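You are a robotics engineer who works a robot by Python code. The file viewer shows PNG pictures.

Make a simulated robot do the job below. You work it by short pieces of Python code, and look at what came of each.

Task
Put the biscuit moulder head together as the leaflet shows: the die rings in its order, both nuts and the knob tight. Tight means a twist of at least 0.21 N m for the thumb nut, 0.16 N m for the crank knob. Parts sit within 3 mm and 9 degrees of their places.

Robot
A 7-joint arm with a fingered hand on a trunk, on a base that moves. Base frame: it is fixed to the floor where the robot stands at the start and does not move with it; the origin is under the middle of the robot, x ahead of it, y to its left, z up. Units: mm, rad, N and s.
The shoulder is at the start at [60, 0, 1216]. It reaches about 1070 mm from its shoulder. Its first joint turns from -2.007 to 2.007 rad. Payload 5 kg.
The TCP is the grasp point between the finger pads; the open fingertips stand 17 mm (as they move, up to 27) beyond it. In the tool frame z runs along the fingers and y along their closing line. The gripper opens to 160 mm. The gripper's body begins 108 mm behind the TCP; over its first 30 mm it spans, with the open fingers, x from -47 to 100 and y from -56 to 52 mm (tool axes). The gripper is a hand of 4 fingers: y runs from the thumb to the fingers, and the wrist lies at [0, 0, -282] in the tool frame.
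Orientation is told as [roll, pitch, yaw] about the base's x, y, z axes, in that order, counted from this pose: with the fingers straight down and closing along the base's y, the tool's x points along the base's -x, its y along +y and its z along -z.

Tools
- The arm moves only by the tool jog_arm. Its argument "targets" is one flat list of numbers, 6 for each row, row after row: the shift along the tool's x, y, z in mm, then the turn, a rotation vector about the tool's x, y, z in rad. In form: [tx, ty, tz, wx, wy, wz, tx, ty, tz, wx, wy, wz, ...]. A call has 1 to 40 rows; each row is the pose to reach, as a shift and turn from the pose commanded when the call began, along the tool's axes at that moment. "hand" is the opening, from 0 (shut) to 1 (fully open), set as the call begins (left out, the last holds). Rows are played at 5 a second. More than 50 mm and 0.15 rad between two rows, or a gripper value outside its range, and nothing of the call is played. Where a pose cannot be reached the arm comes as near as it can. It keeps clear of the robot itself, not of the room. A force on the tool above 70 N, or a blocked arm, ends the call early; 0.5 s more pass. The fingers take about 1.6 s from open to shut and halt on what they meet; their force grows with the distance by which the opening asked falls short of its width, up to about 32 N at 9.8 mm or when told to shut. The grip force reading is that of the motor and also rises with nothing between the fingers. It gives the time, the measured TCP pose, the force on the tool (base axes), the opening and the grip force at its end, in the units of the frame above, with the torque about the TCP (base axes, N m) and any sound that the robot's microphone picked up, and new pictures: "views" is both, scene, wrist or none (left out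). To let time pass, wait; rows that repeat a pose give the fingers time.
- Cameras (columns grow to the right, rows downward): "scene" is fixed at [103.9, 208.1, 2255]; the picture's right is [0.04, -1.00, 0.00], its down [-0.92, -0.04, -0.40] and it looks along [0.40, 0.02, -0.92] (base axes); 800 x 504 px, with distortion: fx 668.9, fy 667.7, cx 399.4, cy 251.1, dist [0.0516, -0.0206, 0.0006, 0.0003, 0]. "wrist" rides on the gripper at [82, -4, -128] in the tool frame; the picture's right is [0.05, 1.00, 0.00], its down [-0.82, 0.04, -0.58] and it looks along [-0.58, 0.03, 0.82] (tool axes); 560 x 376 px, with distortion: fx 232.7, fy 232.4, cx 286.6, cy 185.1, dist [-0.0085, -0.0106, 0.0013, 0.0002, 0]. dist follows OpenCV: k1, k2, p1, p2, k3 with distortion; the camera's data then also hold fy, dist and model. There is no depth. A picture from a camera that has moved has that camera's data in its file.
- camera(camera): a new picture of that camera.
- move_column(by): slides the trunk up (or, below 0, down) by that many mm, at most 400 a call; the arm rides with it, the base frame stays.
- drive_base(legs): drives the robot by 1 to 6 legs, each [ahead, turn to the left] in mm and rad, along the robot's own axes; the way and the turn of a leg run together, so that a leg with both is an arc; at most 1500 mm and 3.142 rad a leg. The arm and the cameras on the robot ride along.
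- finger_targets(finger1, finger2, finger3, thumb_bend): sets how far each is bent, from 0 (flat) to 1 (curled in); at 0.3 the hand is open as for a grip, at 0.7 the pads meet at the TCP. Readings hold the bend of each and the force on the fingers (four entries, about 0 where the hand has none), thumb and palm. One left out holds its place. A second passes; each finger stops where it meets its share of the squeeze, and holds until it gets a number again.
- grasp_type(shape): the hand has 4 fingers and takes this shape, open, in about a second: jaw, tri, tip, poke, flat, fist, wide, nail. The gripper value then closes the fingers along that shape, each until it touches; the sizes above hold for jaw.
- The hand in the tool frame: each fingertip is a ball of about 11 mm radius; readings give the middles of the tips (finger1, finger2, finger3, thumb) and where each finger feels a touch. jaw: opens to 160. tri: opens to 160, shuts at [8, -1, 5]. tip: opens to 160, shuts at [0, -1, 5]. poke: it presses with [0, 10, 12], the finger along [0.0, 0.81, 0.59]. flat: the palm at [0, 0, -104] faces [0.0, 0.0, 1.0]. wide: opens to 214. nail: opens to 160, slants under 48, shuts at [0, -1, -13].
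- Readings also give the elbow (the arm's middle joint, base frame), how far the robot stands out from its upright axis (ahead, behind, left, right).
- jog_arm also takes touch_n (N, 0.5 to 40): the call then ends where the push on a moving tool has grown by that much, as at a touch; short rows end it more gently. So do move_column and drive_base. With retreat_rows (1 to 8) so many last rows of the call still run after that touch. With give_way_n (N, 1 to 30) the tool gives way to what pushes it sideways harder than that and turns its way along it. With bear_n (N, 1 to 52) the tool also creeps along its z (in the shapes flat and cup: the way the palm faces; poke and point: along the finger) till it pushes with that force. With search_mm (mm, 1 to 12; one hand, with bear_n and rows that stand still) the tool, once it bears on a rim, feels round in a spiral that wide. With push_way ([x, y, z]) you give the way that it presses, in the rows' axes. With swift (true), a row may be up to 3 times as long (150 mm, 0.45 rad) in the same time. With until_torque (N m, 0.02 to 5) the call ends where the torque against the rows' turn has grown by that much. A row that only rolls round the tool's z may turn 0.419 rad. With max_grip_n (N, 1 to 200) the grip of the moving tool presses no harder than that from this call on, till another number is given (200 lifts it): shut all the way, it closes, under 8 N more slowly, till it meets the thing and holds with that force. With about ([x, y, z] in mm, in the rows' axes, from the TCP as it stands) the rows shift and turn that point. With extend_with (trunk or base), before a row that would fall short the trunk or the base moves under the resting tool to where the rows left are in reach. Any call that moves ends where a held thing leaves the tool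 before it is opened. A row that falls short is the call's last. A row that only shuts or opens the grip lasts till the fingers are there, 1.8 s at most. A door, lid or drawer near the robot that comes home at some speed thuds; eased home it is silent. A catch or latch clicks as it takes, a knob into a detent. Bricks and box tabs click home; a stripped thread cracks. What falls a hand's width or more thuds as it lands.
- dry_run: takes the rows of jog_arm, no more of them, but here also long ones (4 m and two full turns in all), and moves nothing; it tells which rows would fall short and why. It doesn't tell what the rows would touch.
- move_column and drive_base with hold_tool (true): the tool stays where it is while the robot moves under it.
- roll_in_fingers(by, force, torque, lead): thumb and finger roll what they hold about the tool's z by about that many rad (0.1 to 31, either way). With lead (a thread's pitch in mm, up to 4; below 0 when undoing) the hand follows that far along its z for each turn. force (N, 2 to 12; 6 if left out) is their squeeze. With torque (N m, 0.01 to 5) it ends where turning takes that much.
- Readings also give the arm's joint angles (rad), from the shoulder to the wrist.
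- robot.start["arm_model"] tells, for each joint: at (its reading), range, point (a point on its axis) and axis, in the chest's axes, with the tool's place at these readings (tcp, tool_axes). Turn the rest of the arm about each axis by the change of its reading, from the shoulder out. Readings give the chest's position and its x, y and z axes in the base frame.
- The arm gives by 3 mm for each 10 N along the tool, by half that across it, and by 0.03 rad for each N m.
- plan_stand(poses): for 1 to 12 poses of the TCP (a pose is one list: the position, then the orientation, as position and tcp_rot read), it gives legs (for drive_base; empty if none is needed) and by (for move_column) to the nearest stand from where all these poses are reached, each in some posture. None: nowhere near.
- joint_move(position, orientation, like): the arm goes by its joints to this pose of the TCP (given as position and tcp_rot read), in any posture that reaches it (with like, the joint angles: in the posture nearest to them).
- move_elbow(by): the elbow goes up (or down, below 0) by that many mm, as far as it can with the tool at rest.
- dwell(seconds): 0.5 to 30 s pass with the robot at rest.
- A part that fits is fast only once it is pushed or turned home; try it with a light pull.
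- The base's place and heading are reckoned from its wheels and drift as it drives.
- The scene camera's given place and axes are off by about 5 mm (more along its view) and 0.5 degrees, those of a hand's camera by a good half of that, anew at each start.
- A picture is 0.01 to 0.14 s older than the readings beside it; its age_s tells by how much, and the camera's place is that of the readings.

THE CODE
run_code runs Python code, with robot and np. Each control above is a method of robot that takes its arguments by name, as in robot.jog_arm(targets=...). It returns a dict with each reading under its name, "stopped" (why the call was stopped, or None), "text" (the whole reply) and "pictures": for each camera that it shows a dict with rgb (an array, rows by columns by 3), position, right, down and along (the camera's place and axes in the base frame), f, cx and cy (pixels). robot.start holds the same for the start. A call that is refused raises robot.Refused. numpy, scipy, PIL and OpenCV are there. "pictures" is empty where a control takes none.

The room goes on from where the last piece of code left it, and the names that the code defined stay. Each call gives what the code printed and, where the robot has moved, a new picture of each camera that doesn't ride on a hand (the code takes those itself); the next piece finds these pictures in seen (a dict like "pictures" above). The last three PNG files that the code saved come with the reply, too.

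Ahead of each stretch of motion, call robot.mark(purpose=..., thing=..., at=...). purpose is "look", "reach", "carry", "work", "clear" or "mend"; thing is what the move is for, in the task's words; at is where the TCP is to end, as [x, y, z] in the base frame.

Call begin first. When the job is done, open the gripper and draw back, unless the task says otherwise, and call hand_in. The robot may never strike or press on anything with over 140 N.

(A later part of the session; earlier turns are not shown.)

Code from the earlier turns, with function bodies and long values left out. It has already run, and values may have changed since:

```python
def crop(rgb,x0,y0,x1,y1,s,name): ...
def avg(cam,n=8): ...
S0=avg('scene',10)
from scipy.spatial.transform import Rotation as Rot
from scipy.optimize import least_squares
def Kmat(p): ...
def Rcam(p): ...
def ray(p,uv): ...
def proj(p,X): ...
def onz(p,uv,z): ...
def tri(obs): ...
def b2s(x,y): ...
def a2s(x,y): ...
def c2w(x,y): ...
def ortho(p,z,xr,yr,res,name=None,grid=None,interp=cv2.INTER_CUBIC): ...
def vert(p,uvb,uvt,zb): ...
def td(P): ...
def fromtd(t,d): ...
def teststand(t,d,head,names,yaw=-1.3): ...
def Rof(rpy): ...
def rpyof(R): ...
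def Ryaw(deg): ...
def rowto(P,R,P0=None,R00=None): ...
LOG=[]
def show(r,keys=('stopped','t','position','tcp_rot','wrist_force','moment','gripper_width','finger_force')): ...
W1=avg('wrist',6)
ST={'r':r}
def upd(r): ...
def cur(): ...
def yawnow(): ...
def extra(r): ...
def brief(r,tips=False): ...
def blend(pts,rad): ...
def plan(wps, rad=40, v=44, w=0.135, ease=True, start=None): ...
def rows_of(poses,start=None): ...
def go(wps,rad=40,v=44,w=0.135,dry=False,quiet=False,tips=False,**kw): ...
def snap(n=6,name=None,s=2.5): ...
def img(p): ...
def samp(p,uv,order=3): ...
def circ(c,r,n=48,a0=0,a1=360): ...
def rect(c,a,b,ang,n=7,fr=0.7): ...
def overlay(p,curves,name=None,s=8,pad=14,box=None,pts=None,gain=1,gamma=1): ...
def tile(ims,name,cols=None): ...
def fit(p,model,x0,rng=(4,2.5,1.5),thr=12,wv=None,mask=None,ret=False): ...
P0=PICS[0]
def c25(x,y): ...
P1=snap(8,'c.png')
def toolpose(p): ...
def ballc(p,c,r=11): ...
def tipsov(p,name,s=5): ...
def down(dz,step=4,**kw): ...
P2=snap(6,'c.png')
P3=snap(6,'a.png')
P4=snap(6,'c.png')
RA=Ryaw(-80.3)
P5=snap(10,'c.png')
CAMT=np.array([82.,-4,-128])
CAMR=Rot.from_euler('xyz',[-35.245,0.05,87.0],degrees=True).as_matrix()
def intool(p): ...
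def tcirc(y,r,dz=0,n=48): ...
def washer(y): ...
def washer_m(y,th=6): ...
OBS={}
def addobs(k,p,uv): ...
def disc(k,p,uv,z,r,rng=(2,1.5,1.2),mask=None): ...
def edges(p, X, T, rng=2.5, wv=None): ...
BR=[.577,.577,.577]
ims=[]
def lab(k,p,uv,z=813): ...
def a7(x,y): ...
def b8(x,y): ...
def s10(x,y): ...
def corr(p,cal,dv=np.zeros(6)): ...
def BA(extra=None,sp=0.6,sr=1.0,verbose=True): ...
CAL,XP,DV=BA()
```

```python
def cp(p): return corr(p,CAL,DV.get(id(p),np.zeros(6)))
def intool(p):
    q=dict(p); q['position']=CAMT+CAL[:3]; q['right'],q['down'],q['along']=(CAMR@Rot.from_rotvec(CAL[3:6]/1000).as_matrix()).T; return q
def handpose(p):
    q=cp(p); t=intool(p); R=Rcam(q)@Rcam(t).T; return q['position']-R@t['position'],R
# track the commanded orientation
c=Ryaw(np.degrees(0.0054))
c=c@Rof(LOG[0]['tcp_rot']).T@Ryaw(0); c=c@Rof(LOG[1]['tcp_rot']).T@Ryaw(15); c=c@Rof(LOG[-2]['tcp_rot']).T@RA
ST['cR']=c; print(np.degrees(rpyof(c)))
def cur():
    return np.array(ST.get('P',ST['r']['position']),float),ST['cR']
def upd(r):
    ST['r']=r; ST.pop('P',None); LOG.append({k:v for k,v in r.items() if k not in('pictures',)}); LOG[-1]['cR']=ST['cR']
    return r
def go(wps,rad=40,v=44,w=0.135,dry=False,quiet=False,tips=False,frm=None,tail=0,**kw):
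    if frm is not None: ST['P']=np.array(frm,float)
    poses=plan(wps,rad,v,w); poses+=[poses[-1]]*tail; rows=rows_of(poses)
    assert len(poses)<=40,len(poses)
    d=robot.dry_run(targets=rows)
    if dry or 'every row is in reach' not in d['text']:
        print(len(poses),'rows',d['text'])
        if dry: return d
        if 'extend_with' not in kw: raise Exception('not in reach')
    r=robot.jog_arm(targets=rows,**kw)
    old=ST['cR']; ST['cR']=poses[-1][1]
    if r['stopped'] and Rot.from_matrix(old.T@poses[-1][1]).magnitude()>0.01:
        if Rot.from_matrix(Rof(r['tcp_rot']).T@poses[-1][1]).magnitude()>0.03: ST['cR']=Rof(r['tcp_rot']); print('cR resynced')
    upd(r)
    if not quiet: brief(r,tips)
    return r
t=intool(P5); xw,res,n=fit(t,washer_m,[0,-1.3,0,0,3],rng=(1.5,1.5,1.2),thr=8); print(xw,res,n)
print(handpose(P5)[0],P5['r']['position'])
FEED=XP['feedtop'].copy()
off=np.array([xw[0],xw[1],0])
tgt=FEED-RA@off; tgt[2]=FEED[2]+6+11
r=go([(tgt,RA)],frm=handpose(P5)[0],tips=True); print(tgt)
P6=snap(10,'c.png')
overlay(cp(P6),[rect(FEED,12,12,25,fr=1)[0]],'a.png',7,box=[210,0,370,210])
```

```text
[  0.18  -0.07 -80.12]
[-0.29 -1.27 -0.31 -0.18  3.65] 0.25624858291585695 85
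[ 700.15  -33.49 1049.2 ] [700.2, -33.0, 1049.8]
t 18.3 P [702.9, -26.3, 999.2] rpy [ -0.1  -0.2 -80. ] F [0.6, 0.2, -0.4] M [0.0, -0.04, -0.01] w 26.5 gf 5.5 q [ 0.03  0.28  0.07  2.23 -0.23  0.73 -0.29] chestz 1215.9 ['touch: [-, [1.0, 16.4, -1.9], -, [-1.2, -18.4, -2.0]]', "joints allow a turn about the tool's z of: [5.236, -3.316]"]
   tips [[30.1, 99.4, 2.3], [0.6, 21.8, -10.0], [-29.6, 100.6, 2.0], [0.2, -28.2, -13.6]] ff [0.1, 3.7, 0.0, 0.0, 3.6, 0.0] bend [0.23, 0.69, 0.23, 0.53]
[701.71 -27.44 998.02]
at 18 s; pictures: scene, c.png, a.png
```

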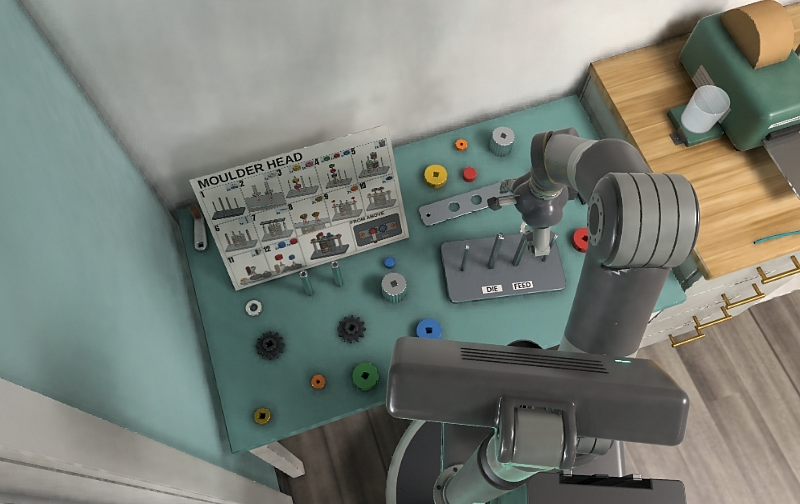

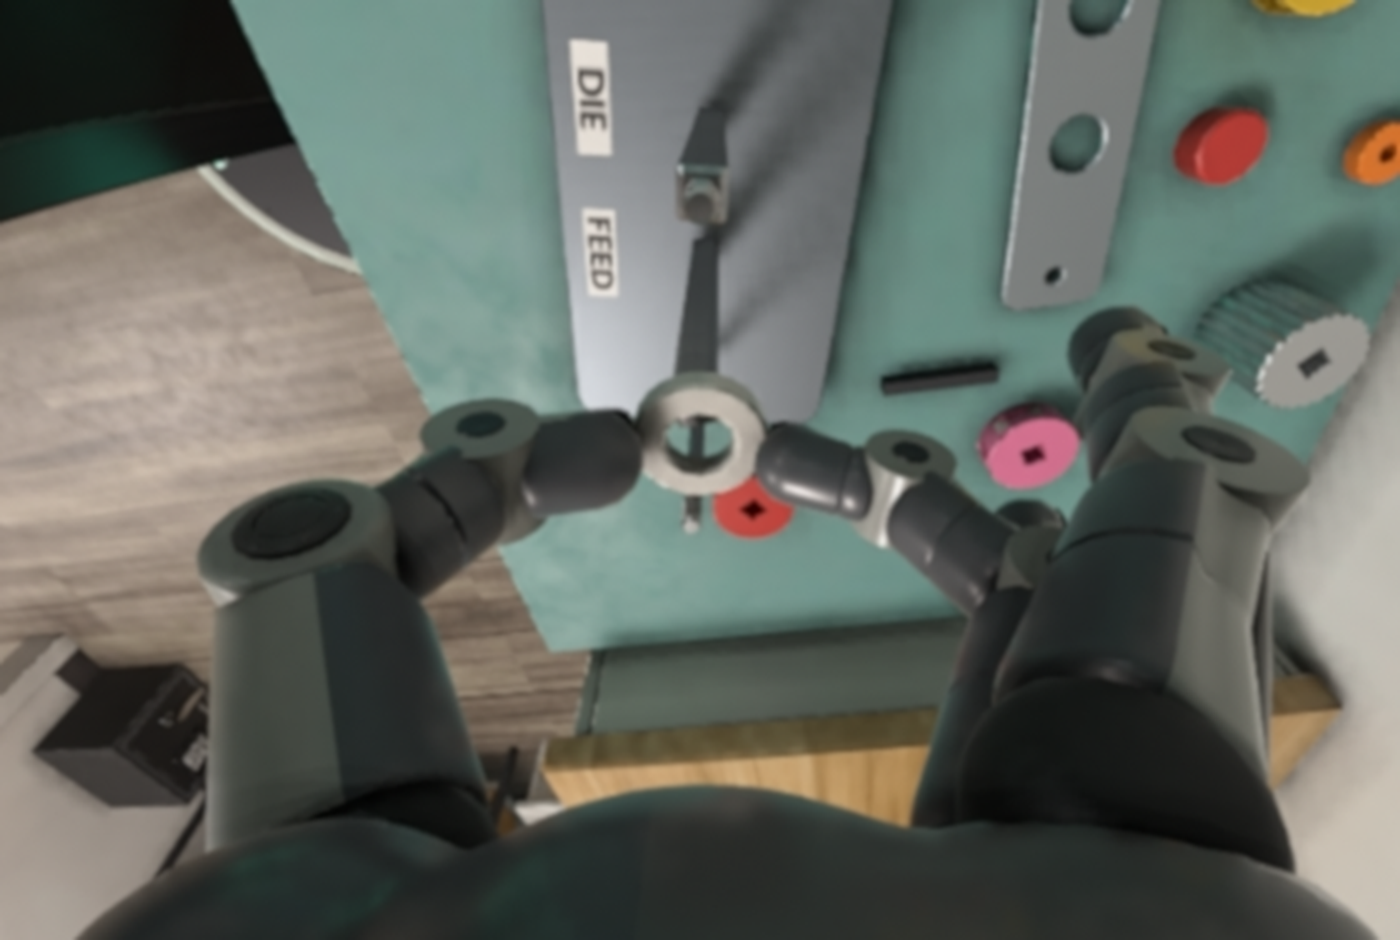

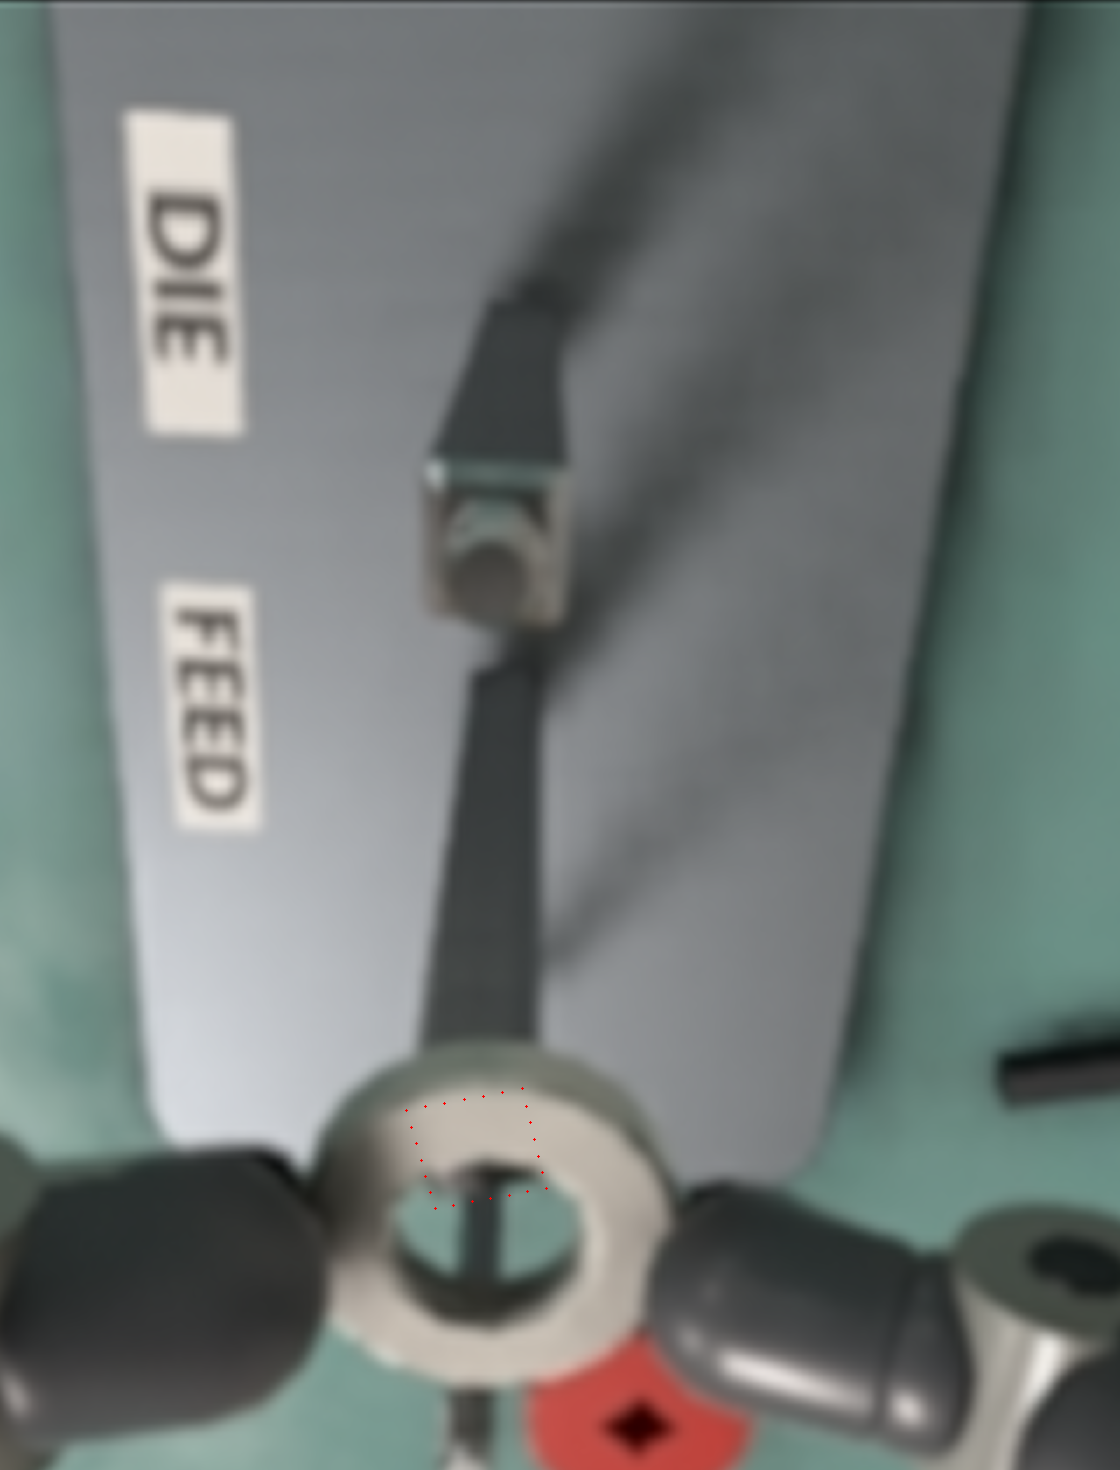

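```python
def vline(c,z0,z1,n=8):
    z=np.linspace(z0,z1,n); return np.c_[np.full(n,c[0]),np.full(n,c[1]),z],np.tile([0,0,1.],(n,1))
G=dict(ox=695.6,oy=0.6,phi=9.8,zp=814,s=29,a=12,zF=981,zD=981,zS=989,rS=4,ln=-55.5,lt=35,lw=17.5,ll=46,pw=150,pl=280,pn=0,sp=95,zP=957,rP=3.5,ch=1.0,aF=15)
def B2W(G,n,t,z):
    c,s=np.cos(np.radians(G['phi'])),np.sin(np.radians(G['phi'])); return np.array([G['ox']+c*n-s*t,G['oy']+s*n+c*t,z])
def sq_sil(G,p,t,ang,z0,z1):
    c=B2W(G,0,t,0); a=np.radians(G['phi']+ang+45+90*np.arange(4)); C=c[:2]+G['a']/2**.5*np.c_[np.cos(a),np.sin(a)]
    d=c[:2]-p['position'][:2]; e=C-p['position'][:2]; b=np.arctan2(d[0]*e[:,1]-d[1]*e[:,0],e@d)
    A,B=vline(C[b.argmax()],z0,z1),vline(C[b.argmin()],z0,z1); return np.vstack([A[0],B[0]]),np.vstack([A[1],B[1]])
def cyl_sil(c,r,p,z0,z1,n=8):
    d=c[:2]-p['position'][:2]; d/=np.linalg.norm(d); u=np.array([-d[1],d[0]])
    A,B=vline(c[:2]+u*r,z0,z1,n),vline(c[:2]-u*r,z0,z1,n); return np.vstack([A[0],B[0]]),np.vstack([A[1],B[1]])
FT={'lDIE':lambda G,p:rect(B2W(G,G['ln'],G['lt'],G['zp']),G['lw'],G['ll'],G['phi'],fr=.8),
'lFEED':lambda G,p:rect(B2W(G,G['ln'],-G['lt'],G['zp']),G['lw'],G['ll'],G['phi'],fr=.8),
'plate':lambda G,p:rect(B2W(G,G['pn'],0,G['zp']),G['pw'],G['pl'],G['phi'],n=15,fr=.75),
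'Dsil':lambda G,p:sq_sil(G,p,G['s'],0,G['zp']+50,G['zD']-12),
'Fsil':lambda G,p:sq_sil(G,p,-G['s'],G['aF'],G['zp']+40,G['zF']-25),
'Dtop':lambda G,p:rect(B2W(G,0,G['s'],G['zD']-G['ch']),G['a'],G['a'],G['phi'],n=5,fr=.6),
'Ftop':lambda G,p:rect(B2W(G,0,-G['s'],G['zF']-G['ch']),G['a'],G['a'],G['phi']+G['aF'],n=5,fr=.6),
'stud':lambda G,p:circ(B2W(G,0,G['s'],G['zS']),G['rS'],16),
'PRsil':lambda G,p:cyl_sil(B2W(G,0,-G['sp'],0),G['rP'],p,G['zp']+15,G['zP']-30),
'PLsil':lambda G,p:cyl_sil(B2W(G,0,G['sp'],0),G['rP'],p,G['zp']+15,G['zP']-30),
'PRtop':lambda G,p:circ(B2W(G,0,-G['sp'],G['zP']),G['rP'],12),
'PLtop':lambda G,p:circ(B2W(G,0,G['sp'],G['zP']),G['rP'],12)}
def showG(p,box,s=6,keys=None,name=None,**kw):
    q=cp(p); return overlay(q,[FT[k](G,q)[0] for k in (keys or FT)],name,s,box=box,**kw)
tile([showG(P5,[215,0,365,200],5),showG(P6,[215,0,365,230],5)],'a.png')
showG(W1,[380,25,560,145],8,name='b.png');
```

```text
at 18 s; pictures: a.png, b.png
```

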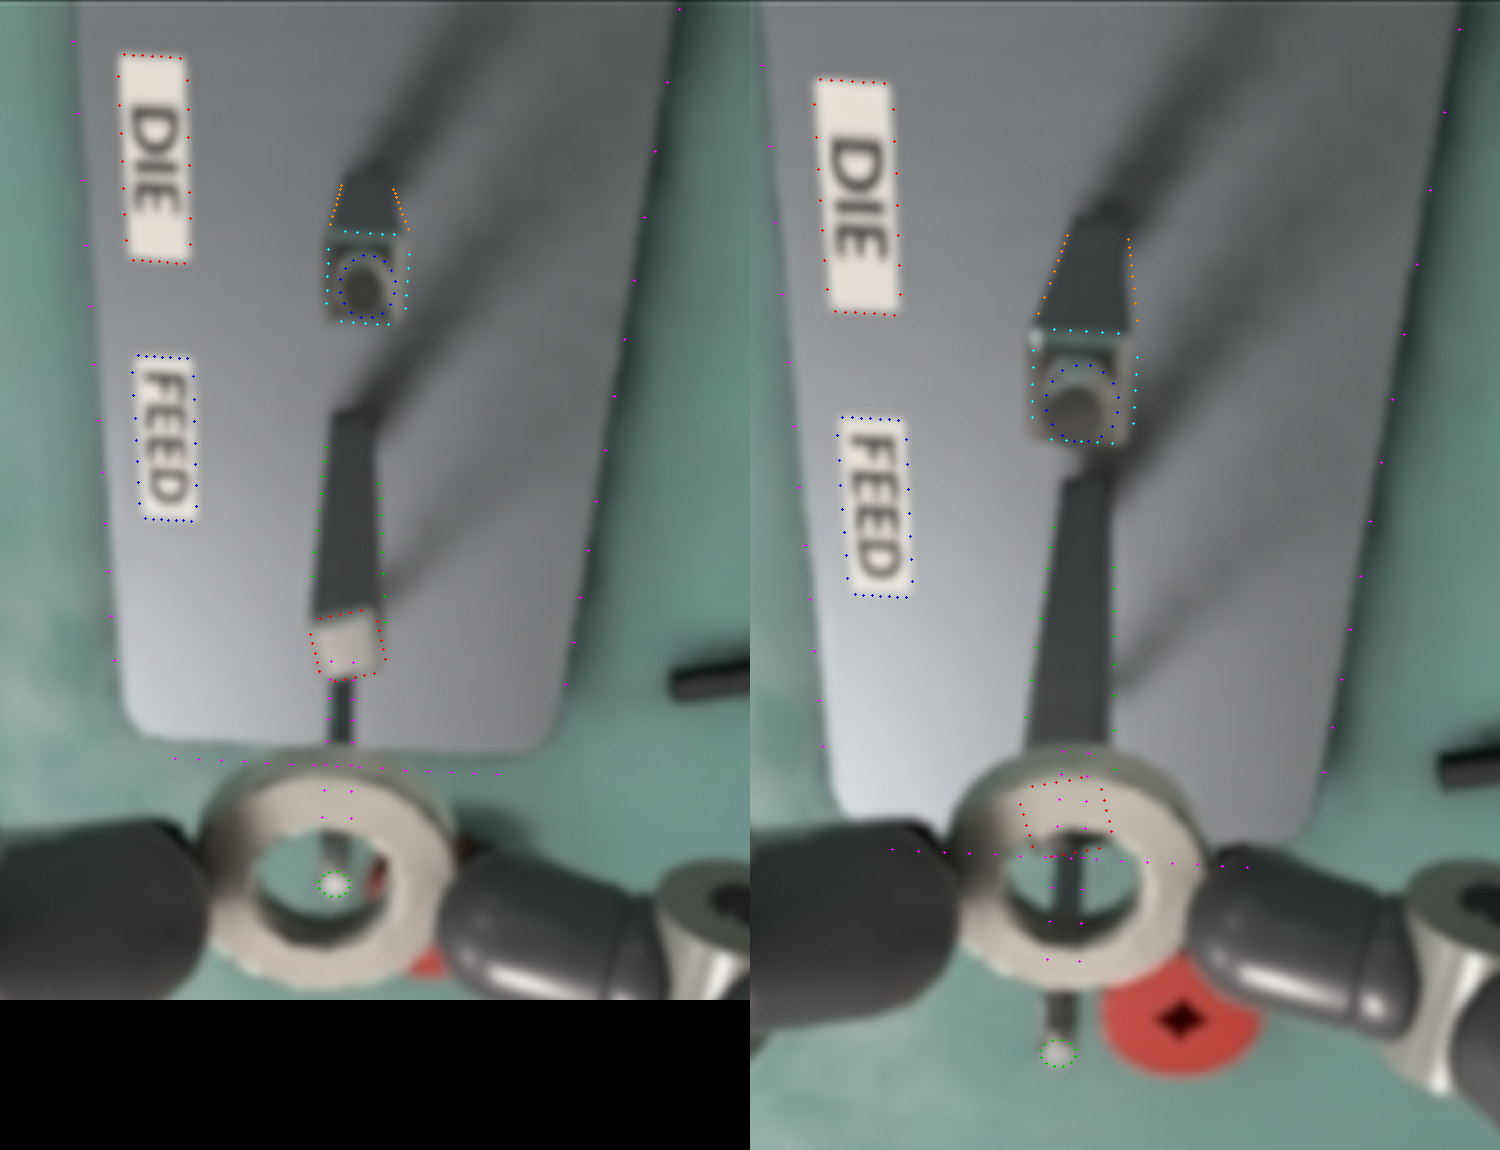

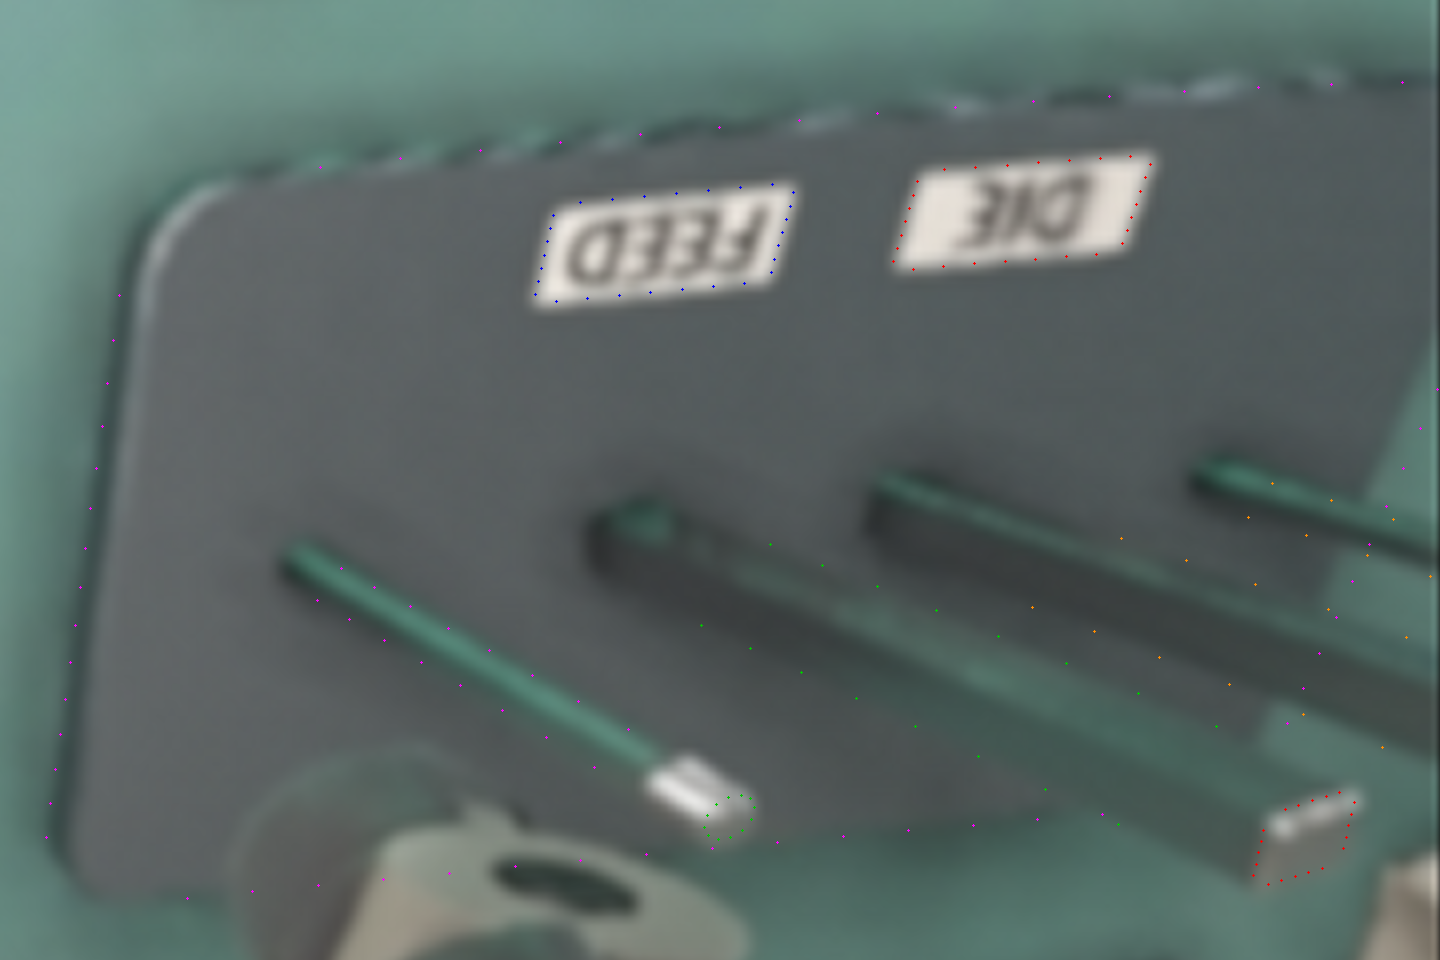

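```python
POL={'lDIE':BR,'lFEED':BR}
VIEWS=[]  # (pic,keys,maskfn)
def fitG(views,free,sp=0.6,sr=0.8,iters=(2,1.5,1.2),verbose=True,prior=None):
    global G
    G0=dict(G)
    for g in iters:
        E=[]
        for p,keys,mk in views:
            q=cp(p); samp(p,np.zeros((1,2))); q['spl']=p['spl']
            for k in keys:
                X,T=FT[k](G,q); e,n,st=edges(q,X,T,g,POL.get(k)); ok=st>10
                if mk is not None: ok&=mk(e[:,0],e[:,1])
                E.append((p,k,e,n,ok))
        def f(x,det=False):
            g_=dict(G); g_.update(zip(free,x[:len(free)])); dv=x[len(free):].reshape(-1,6)
            Q={id(v[0]):corr(v[0],CAL,dv[i]) for i,v in enumerate(views)}
            out=[((proj(Q[id(p)],FT[k](g_,Q[id(p)])[0])-e)*n).sum(1)[ok]/(0.3 if k[0]=='l' else 0.5) for p,k,e,n,ok in E]
            if det: return out
            return np.concatenate(out+[(dv[:,:3]/sp).ravel(),(dv[:,3:]/sr).ravel(),(x[:len(free)]-[G0[k] for k in free])/3])
        x0=np.r_[[G[k] for k in free],np.ravel([DV.get(id(v[0]),np.zeros(6)) for v in views])]
        s=least_squares(f,x0,loss='soft_l1',f_scale=1.0)
        G.update(zip(free,s.x[:len(free)]))
        for i,v in enumerate(views): DV[id(v[0])]=s.x[len(free)+6*i:len(free)+6*i+6]
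    sd=np.sqrt(np.diag(np.linalg.inv(s.jac.T@s.jac)))
    if verbose:
        print({k:(round(float(G[k]),2),round(float(d),2)) for k,d in zip(free,sd)})
        for i,v in enumerate(views): print('dv',DV[id(v[0])],'sd',sd[len(free)+6*i:len(free)+6*i+3])
        print([(k,int(ok.sum()),round(float(np.median(np.abs(o))),1)) for (p,k,e,n,ok),o in zip(E,f(s.x,True)) if ok.sum()])
G.update(pl=270,rS=3)
VIEWS=[(P5,['lDIE','lFEED','Dsil','Fsil','Dtop','Ftop','stud','PRtop'],None),(P6,['lDIE','lFEED','Dsil','Fsil','Dtop','stud','PRtop'],None),(W1,['lDIE','lFEED','Ftop','PRtop'],None),(P0,['lDIE'],None),(P1,['lFEED'],None)]
fitG(VIEWS,['ox','oy','phi','zp','s','a','zF','zD','zS','rS','ln','lt','lw','ll','sp','zP','rP','aF'])
tile([showG(P5,[215,0,365,200],5),showG(P6,[215,0,365,230],5)],'a.png')
t=intool(P6); xw,res,n=fit(t,washer_m,xw,rng=(1.5,1.5,1.2),thr=8); print(xw,res,n)
Ph,Rh=handpose(P6); F=B2W(G,0,-G['s'],G['zF']); print(Ph,np.degrees(rpyof(Rh)),F,Rh.T@(F-Ph))
```

```text
{'ox': (695.32, 0.38), 'oy': (0.83, 0.37), 'phi': (10.06, 0.06), 'zp': (812.95, 0.63), 's': (29.44, 0.18), 'a': (11.46, 0.12), 'zF': (979.62, 0.6), 'zD': (986.83, 1.52), 'zS': (999.22, 1.51), 'rS': (2.66, 0.08), 'ln': (-55.23, 0.14), 'lt': (35.1, 0.08), 'lw': (17.26, 0.09), 'll': (45.71, 0.11), 'sp': (95.57, 0.31), 'zP': (957.56, 0.57), 'rP': (2.9, 0.13), 'aF': (13.63, 1.49)}
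dv [ 0.55  0.    0.37 -0.33  0.81 -0.11] sd [0.42 0.4  0.56]
dv [ 0.12 -0.09  0.62 -0.06 -0.05  0.49] sd [0.39 0.41 0.56]
dv [-0.29  0.01 -1.85 -0.56  0.31 -0.2 ] sd [0.45 0.52 0.97]
dv [-0.1  -0.33 -0.91 -0.37  0.11 -0.02] sd [0.44 0.52 0.77]
dv [-0.17  0.44  0.18  0.08 -0.02  0.21] sd [0.47 0.48 0.52]
[('lDIE', 28, 0.3), ('lFEED', 28, 0.4), ('Dsil', 15, 0.6), ('Fsil', 16, 0.2), ('Dtop', 18, 0.5), ('Ftop', 15, 1.3), ('stud', 14, 0.6), ('PRtop', 12, 0.2), ('lDIE', 28, 0.4), ('lFEED', 28, 0.4), ('Dsil', 15, 0.8), ('Fsil', 15, 0.2), ('Dtop', 19, 0.7), ('stud', 9, 0.2), ('PRtop', 11, 0.4), ('lDIE', 28, 0.4), ('lFEED', 28, 0.6), ('Ftop', 11, 0.3), ('PRtop', 10, 0.7), ('lDIE', 28, 0.3), ('lFEED', 28, 0.3)]
[ 0.49 -1.09 -1.61  0.48  4.35] 0.30770450909396163 96
[703.05 -27.11 999.08] [ -0.09  -0.18 -80.09] [700.47 -28.15 979.62] [-0.52 -2.69 19.47]
at 18 s; pictures: a.png
```

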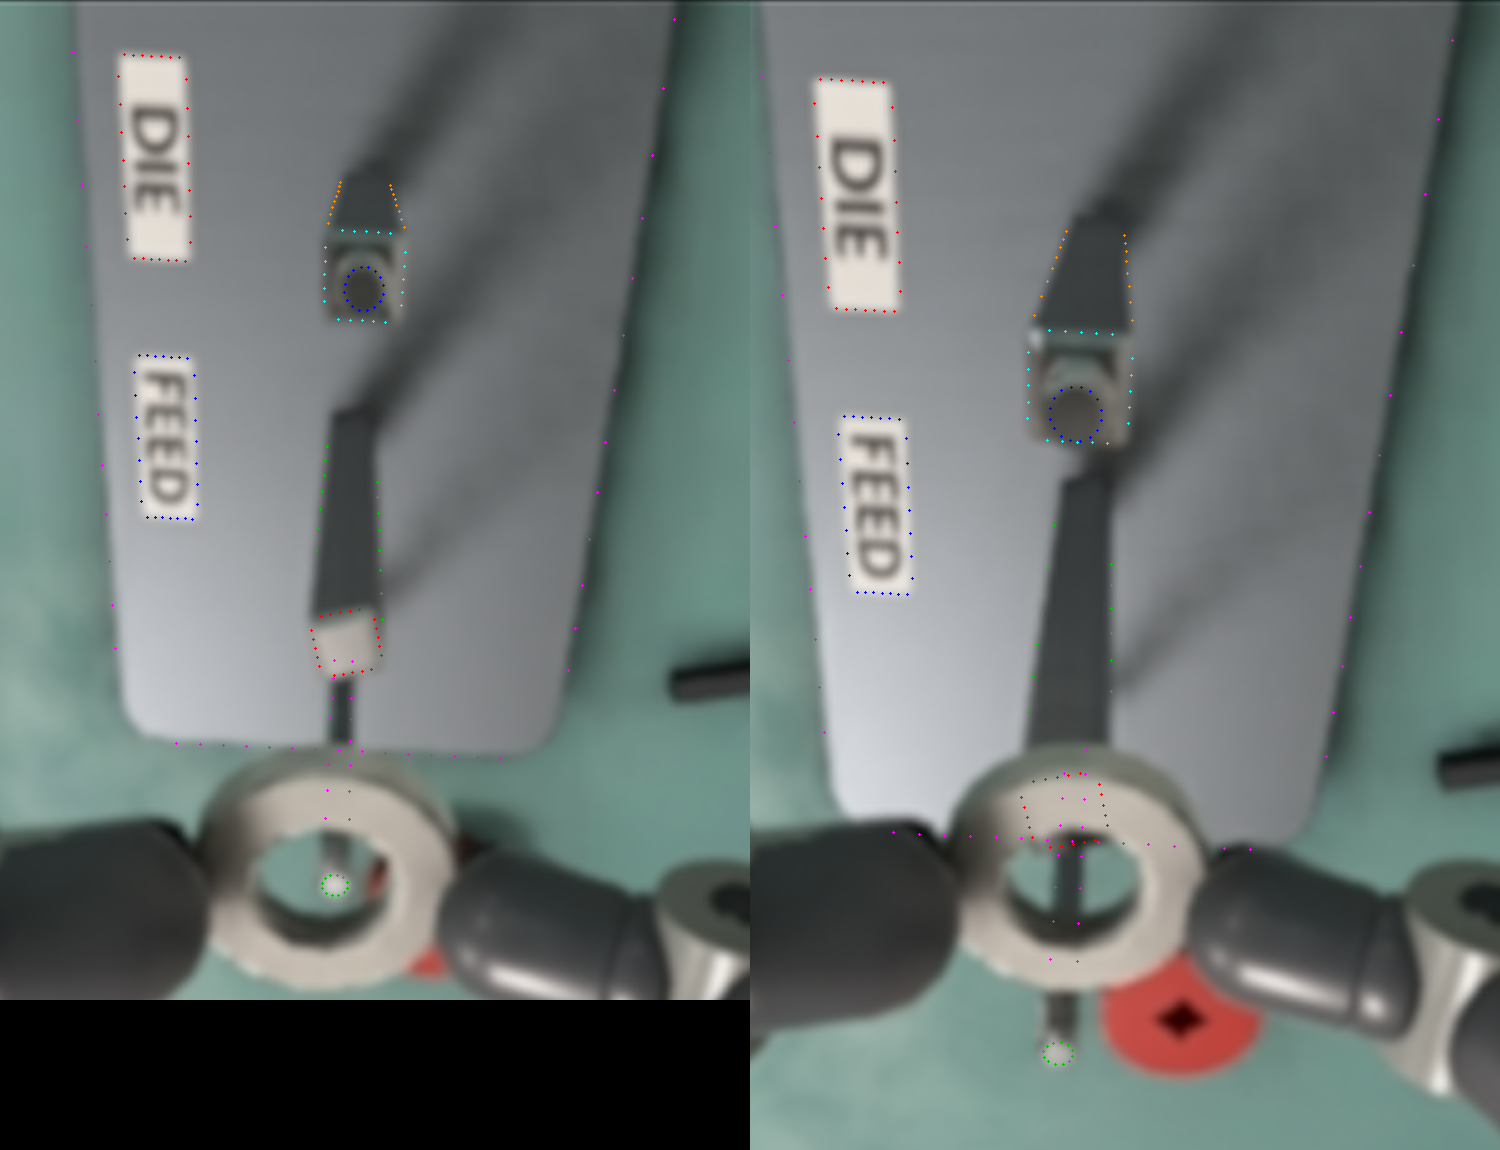

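```python
def slide(dx,dy,zs,rot=0,**kw):
    rows=[]
    for z in zs: rows+=[dx,dy,z,0,0,rot]
    r=robot.jog_arm(targets=[float(x) for x in rows],**kw)
    ST['cR']=ST['cR']@Rot.from_rotvec([0,0,rot]).as_matrix()
    return upd(r)
zs=[4,8,11,13,15,17,19,21,24,28]+list(np.arange(33,100,5))+[100]
r=slide(-0.8,-1.5,zs,touch_n=2.5); brief(r,True)
P7=snap(6,'c.png')
```

```text
t 23.8 P [701.7, -26.7, 900.4] rpy [  0.   -0.2 -80.6] F [-0.4, 0.6, -0.5] M [-0.02, 0.01, -0.05] w 26.7 gf 4.9 q [ 0.01  0.52  0.05  2.25 -0.18  0.44 -0.17] chestz 1215.9 ['touch: [-, [1.1, 16.4, -1.7], -, [-1.5, -20.1, -2.2]]', "joints allow a turn about the tool's z of: [4.712, -3.491]"]
   tips [[30.1, 99.4, 2.3], [-0.1, 22.9, -12.3], [-29.6, 100.6, 2.0], [0.0, -28.2, -12.6]] ff [0.1, 4.6, 0.0, 0.1, 4.8, 0.0] bend [0.23, 0.69, 0.23, 0.53]
at 24 s; pictures: scene, c.png
```

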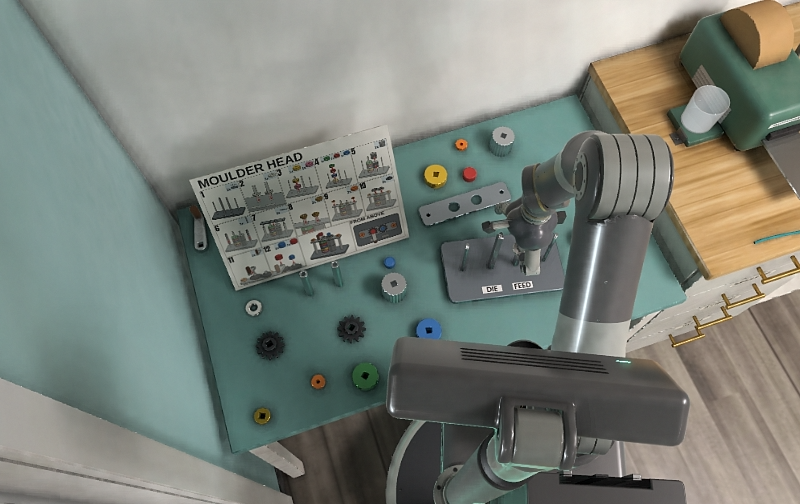

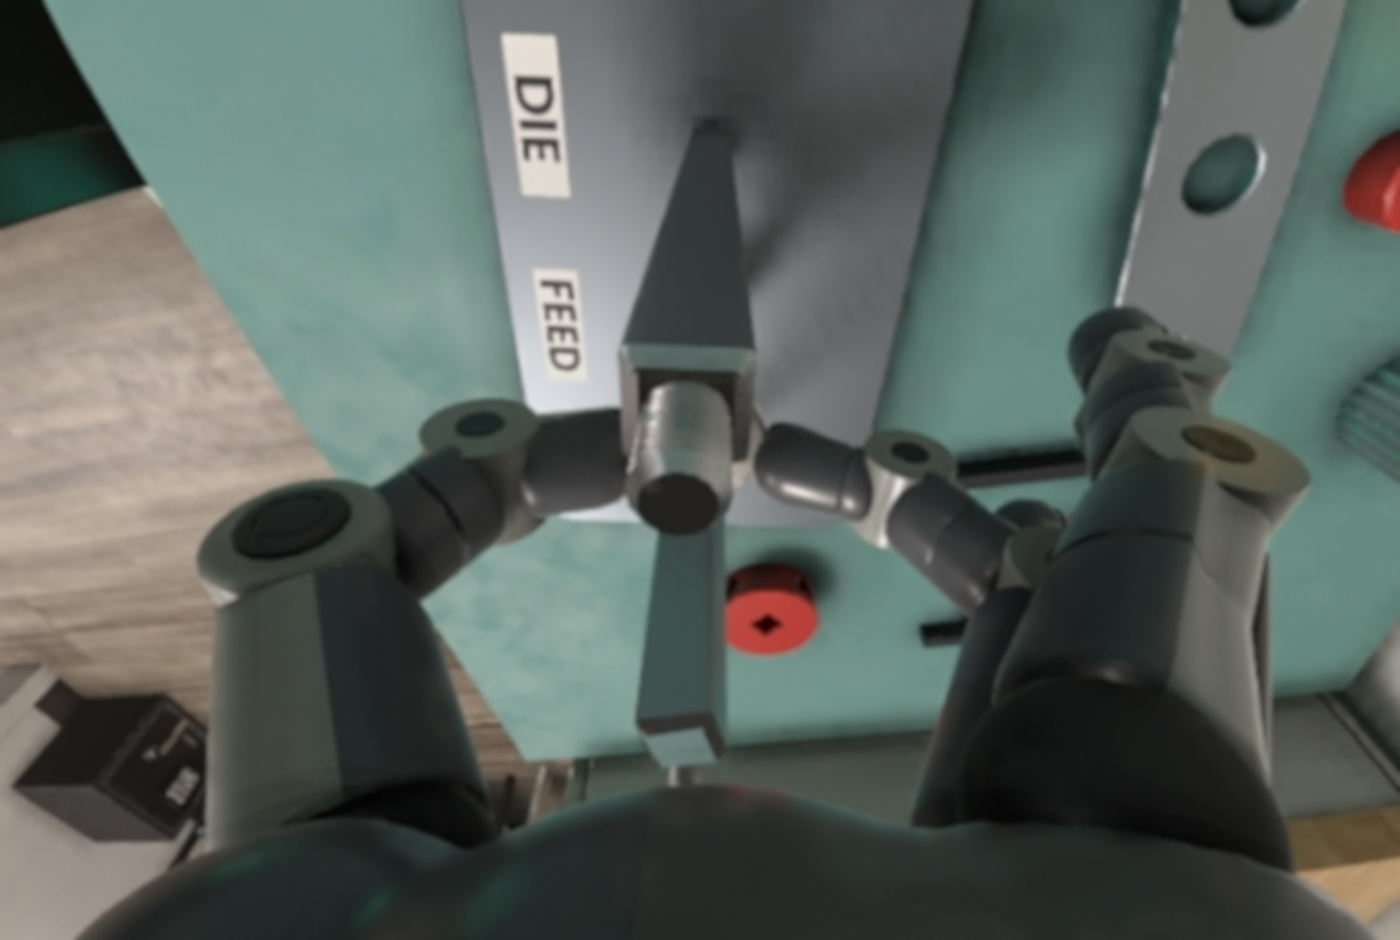

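```python
G.update(ch=1.5,a=12)
FT['Dtop2']=lambda G,p:rect(B2W(G,0,G['s'],G['zD']),G['a']-2*G['ch'],G['a']-2*G['ch'],G['phi'],n=5,fr=.6)
FT['Ftop2']=lambda G,p:rect(B2W(G,0,-G['s'],G['zF']),G['a']-2*G['ch'],G['a']-2*G['ch'],G['phi']+G['aF'],n=5,fr=.6)
showG(P7,[190,0,350,330],4.5,name='a.png',gamma=.8);
```

```text
at 24 s; pictures: a.png
```

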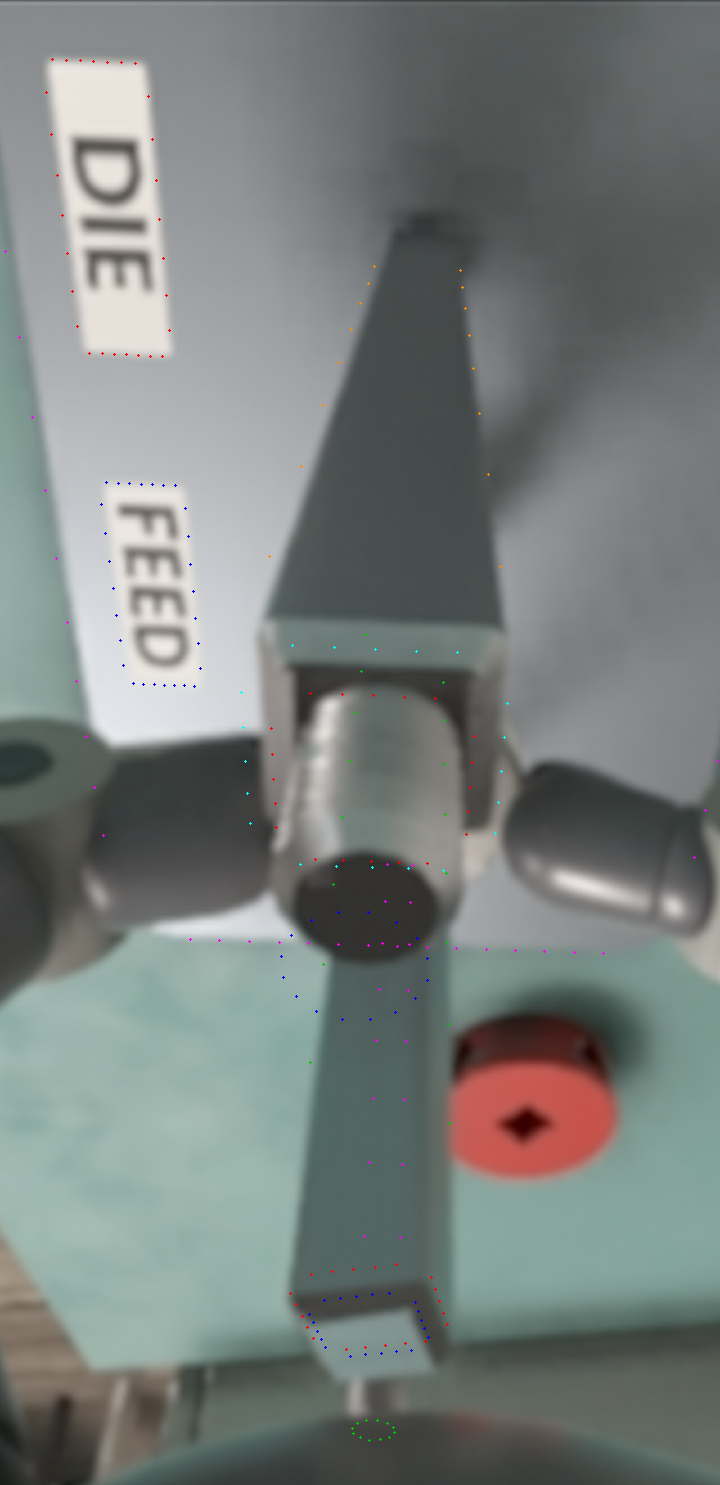

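```python
G.update(zD=984.5,zS=996.5,zF=982,rS=2.8,ch=1.5)
VIEWS=[(P5,['lDIE','lFEED','Dsil','Fsil','Dtop','stud','PRtop'],None),(P6,['lDIE','lFEED','Dsil','Fsil','Dtop','stud','PRtop'],None),(W1,['lDIE','lFEED','Ftop','PRtop'],None),(P0,['lDIE'],None),(P1,['lFEED'],None),
 (P7,['lDIE','lFEED','Dsil','Dtop','stud','Ftop2','Ftop'],lambda u,v:~((u>248)&(u<300)&(v>160)&(v<186))&~((u>250)&(u<300)&(v>296)&(v<304)&False))]
FREE=['ox','oy','phi','zp','s','a','zF','zD','zS','rS','ln','lt','lw','ll','sp','zP','rP','aF','ch']
fitG(VIEWS,FREE,iters=(3.5,2.5,1.5,1.2))
tile([showG(P7,[190,0,350,330],4,gamma=.8),showG(P6,[215,0,365,230],5)],'a.png')
```

```text
{'ox': (695.27, 0.32), 'oy': (0.6, 0.35), 'phi': (10.06, 0.05), 'zp': (813.15, 0.59), 's': (28.96, 0.17), 'a': (11.74, 0.08), 'zF': (981.35, 0.39), 'zD': (982.74, 0.59), 'zS': (995.26, 0.49), 'rS': (2.84, 0.03), 'ln': (-55.22, 0.13), 'lt': (35.13, 0.07), 'lw': (17.01, 0.08), 'll': (45.6, 0.1), 'sp': (95.08, 0.3), 'zP': (958.08, 0.46), 'rP': (2.87, 0.12), 'aF': (12.38, 0.98), 'ch': (1.53, 0.06)}
dv [ 0.41 -0.21  0.18 -0.48  0.63 -0.03] sd [0.36 0.4  0.47]
dv [ 0.1   0.33  0.49 -2.17  0.06  0.4 ] sd [0.33 0.4  0.46]
dv [-0.45  0.15  0.12 -3.03 -0.08  0.07] sd [0.43 0.57 0.54]
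dv [ 0.05 -0.23 -1.1  -0.36  0.09 -0.06] sd [0.42 0.5  0.78]
dv [ 0.01  0.37  0.19  0.07 -0.02  0.16] sd [0.44 0.47 0.5 ]
dv [-0.14 -0.39 -0.23  0.01  2.11 -0.24] sd [0.32 0.39 0.39]
[('lDIE', 28, 0.3), ('lFEED', 28, 0.5), ('Dsil', 16, 0.6), ('Fsil', 16, 0.4), ('Dtop', 20, 0.5), ('stud', 14, 0.9), ('PRtop', 12, 0.1), ('lDIE', 28, 0.4), ('lFEED', 28, 0.4), ('Dsil', 15, 0.7), ('Fsil', 15, 0.3), ('Dtop', 19, 0.8), ('stud', 10, 0.2), ('PRtop', 12, 0.3), ('lDIE', 28, 0.7), ('lFEED', 28, 0.8), ('Ftop', 12, 0.7), ('PRtop', 9, 0.9), ('lDIE', 28, 0.3), ('lFEED', 28, 0.3), ('lDIE', 28, 0.9), ('lFEED', 19, 0.4), ('Dsil', 15, 0.8), ('Dtop', 10, 0.4), ('stud', 15, 0.1), ('Ftop2', 17, 0.7), ('Ftop', 14, 0.6)]
at 24 s; pictures: a.png
```

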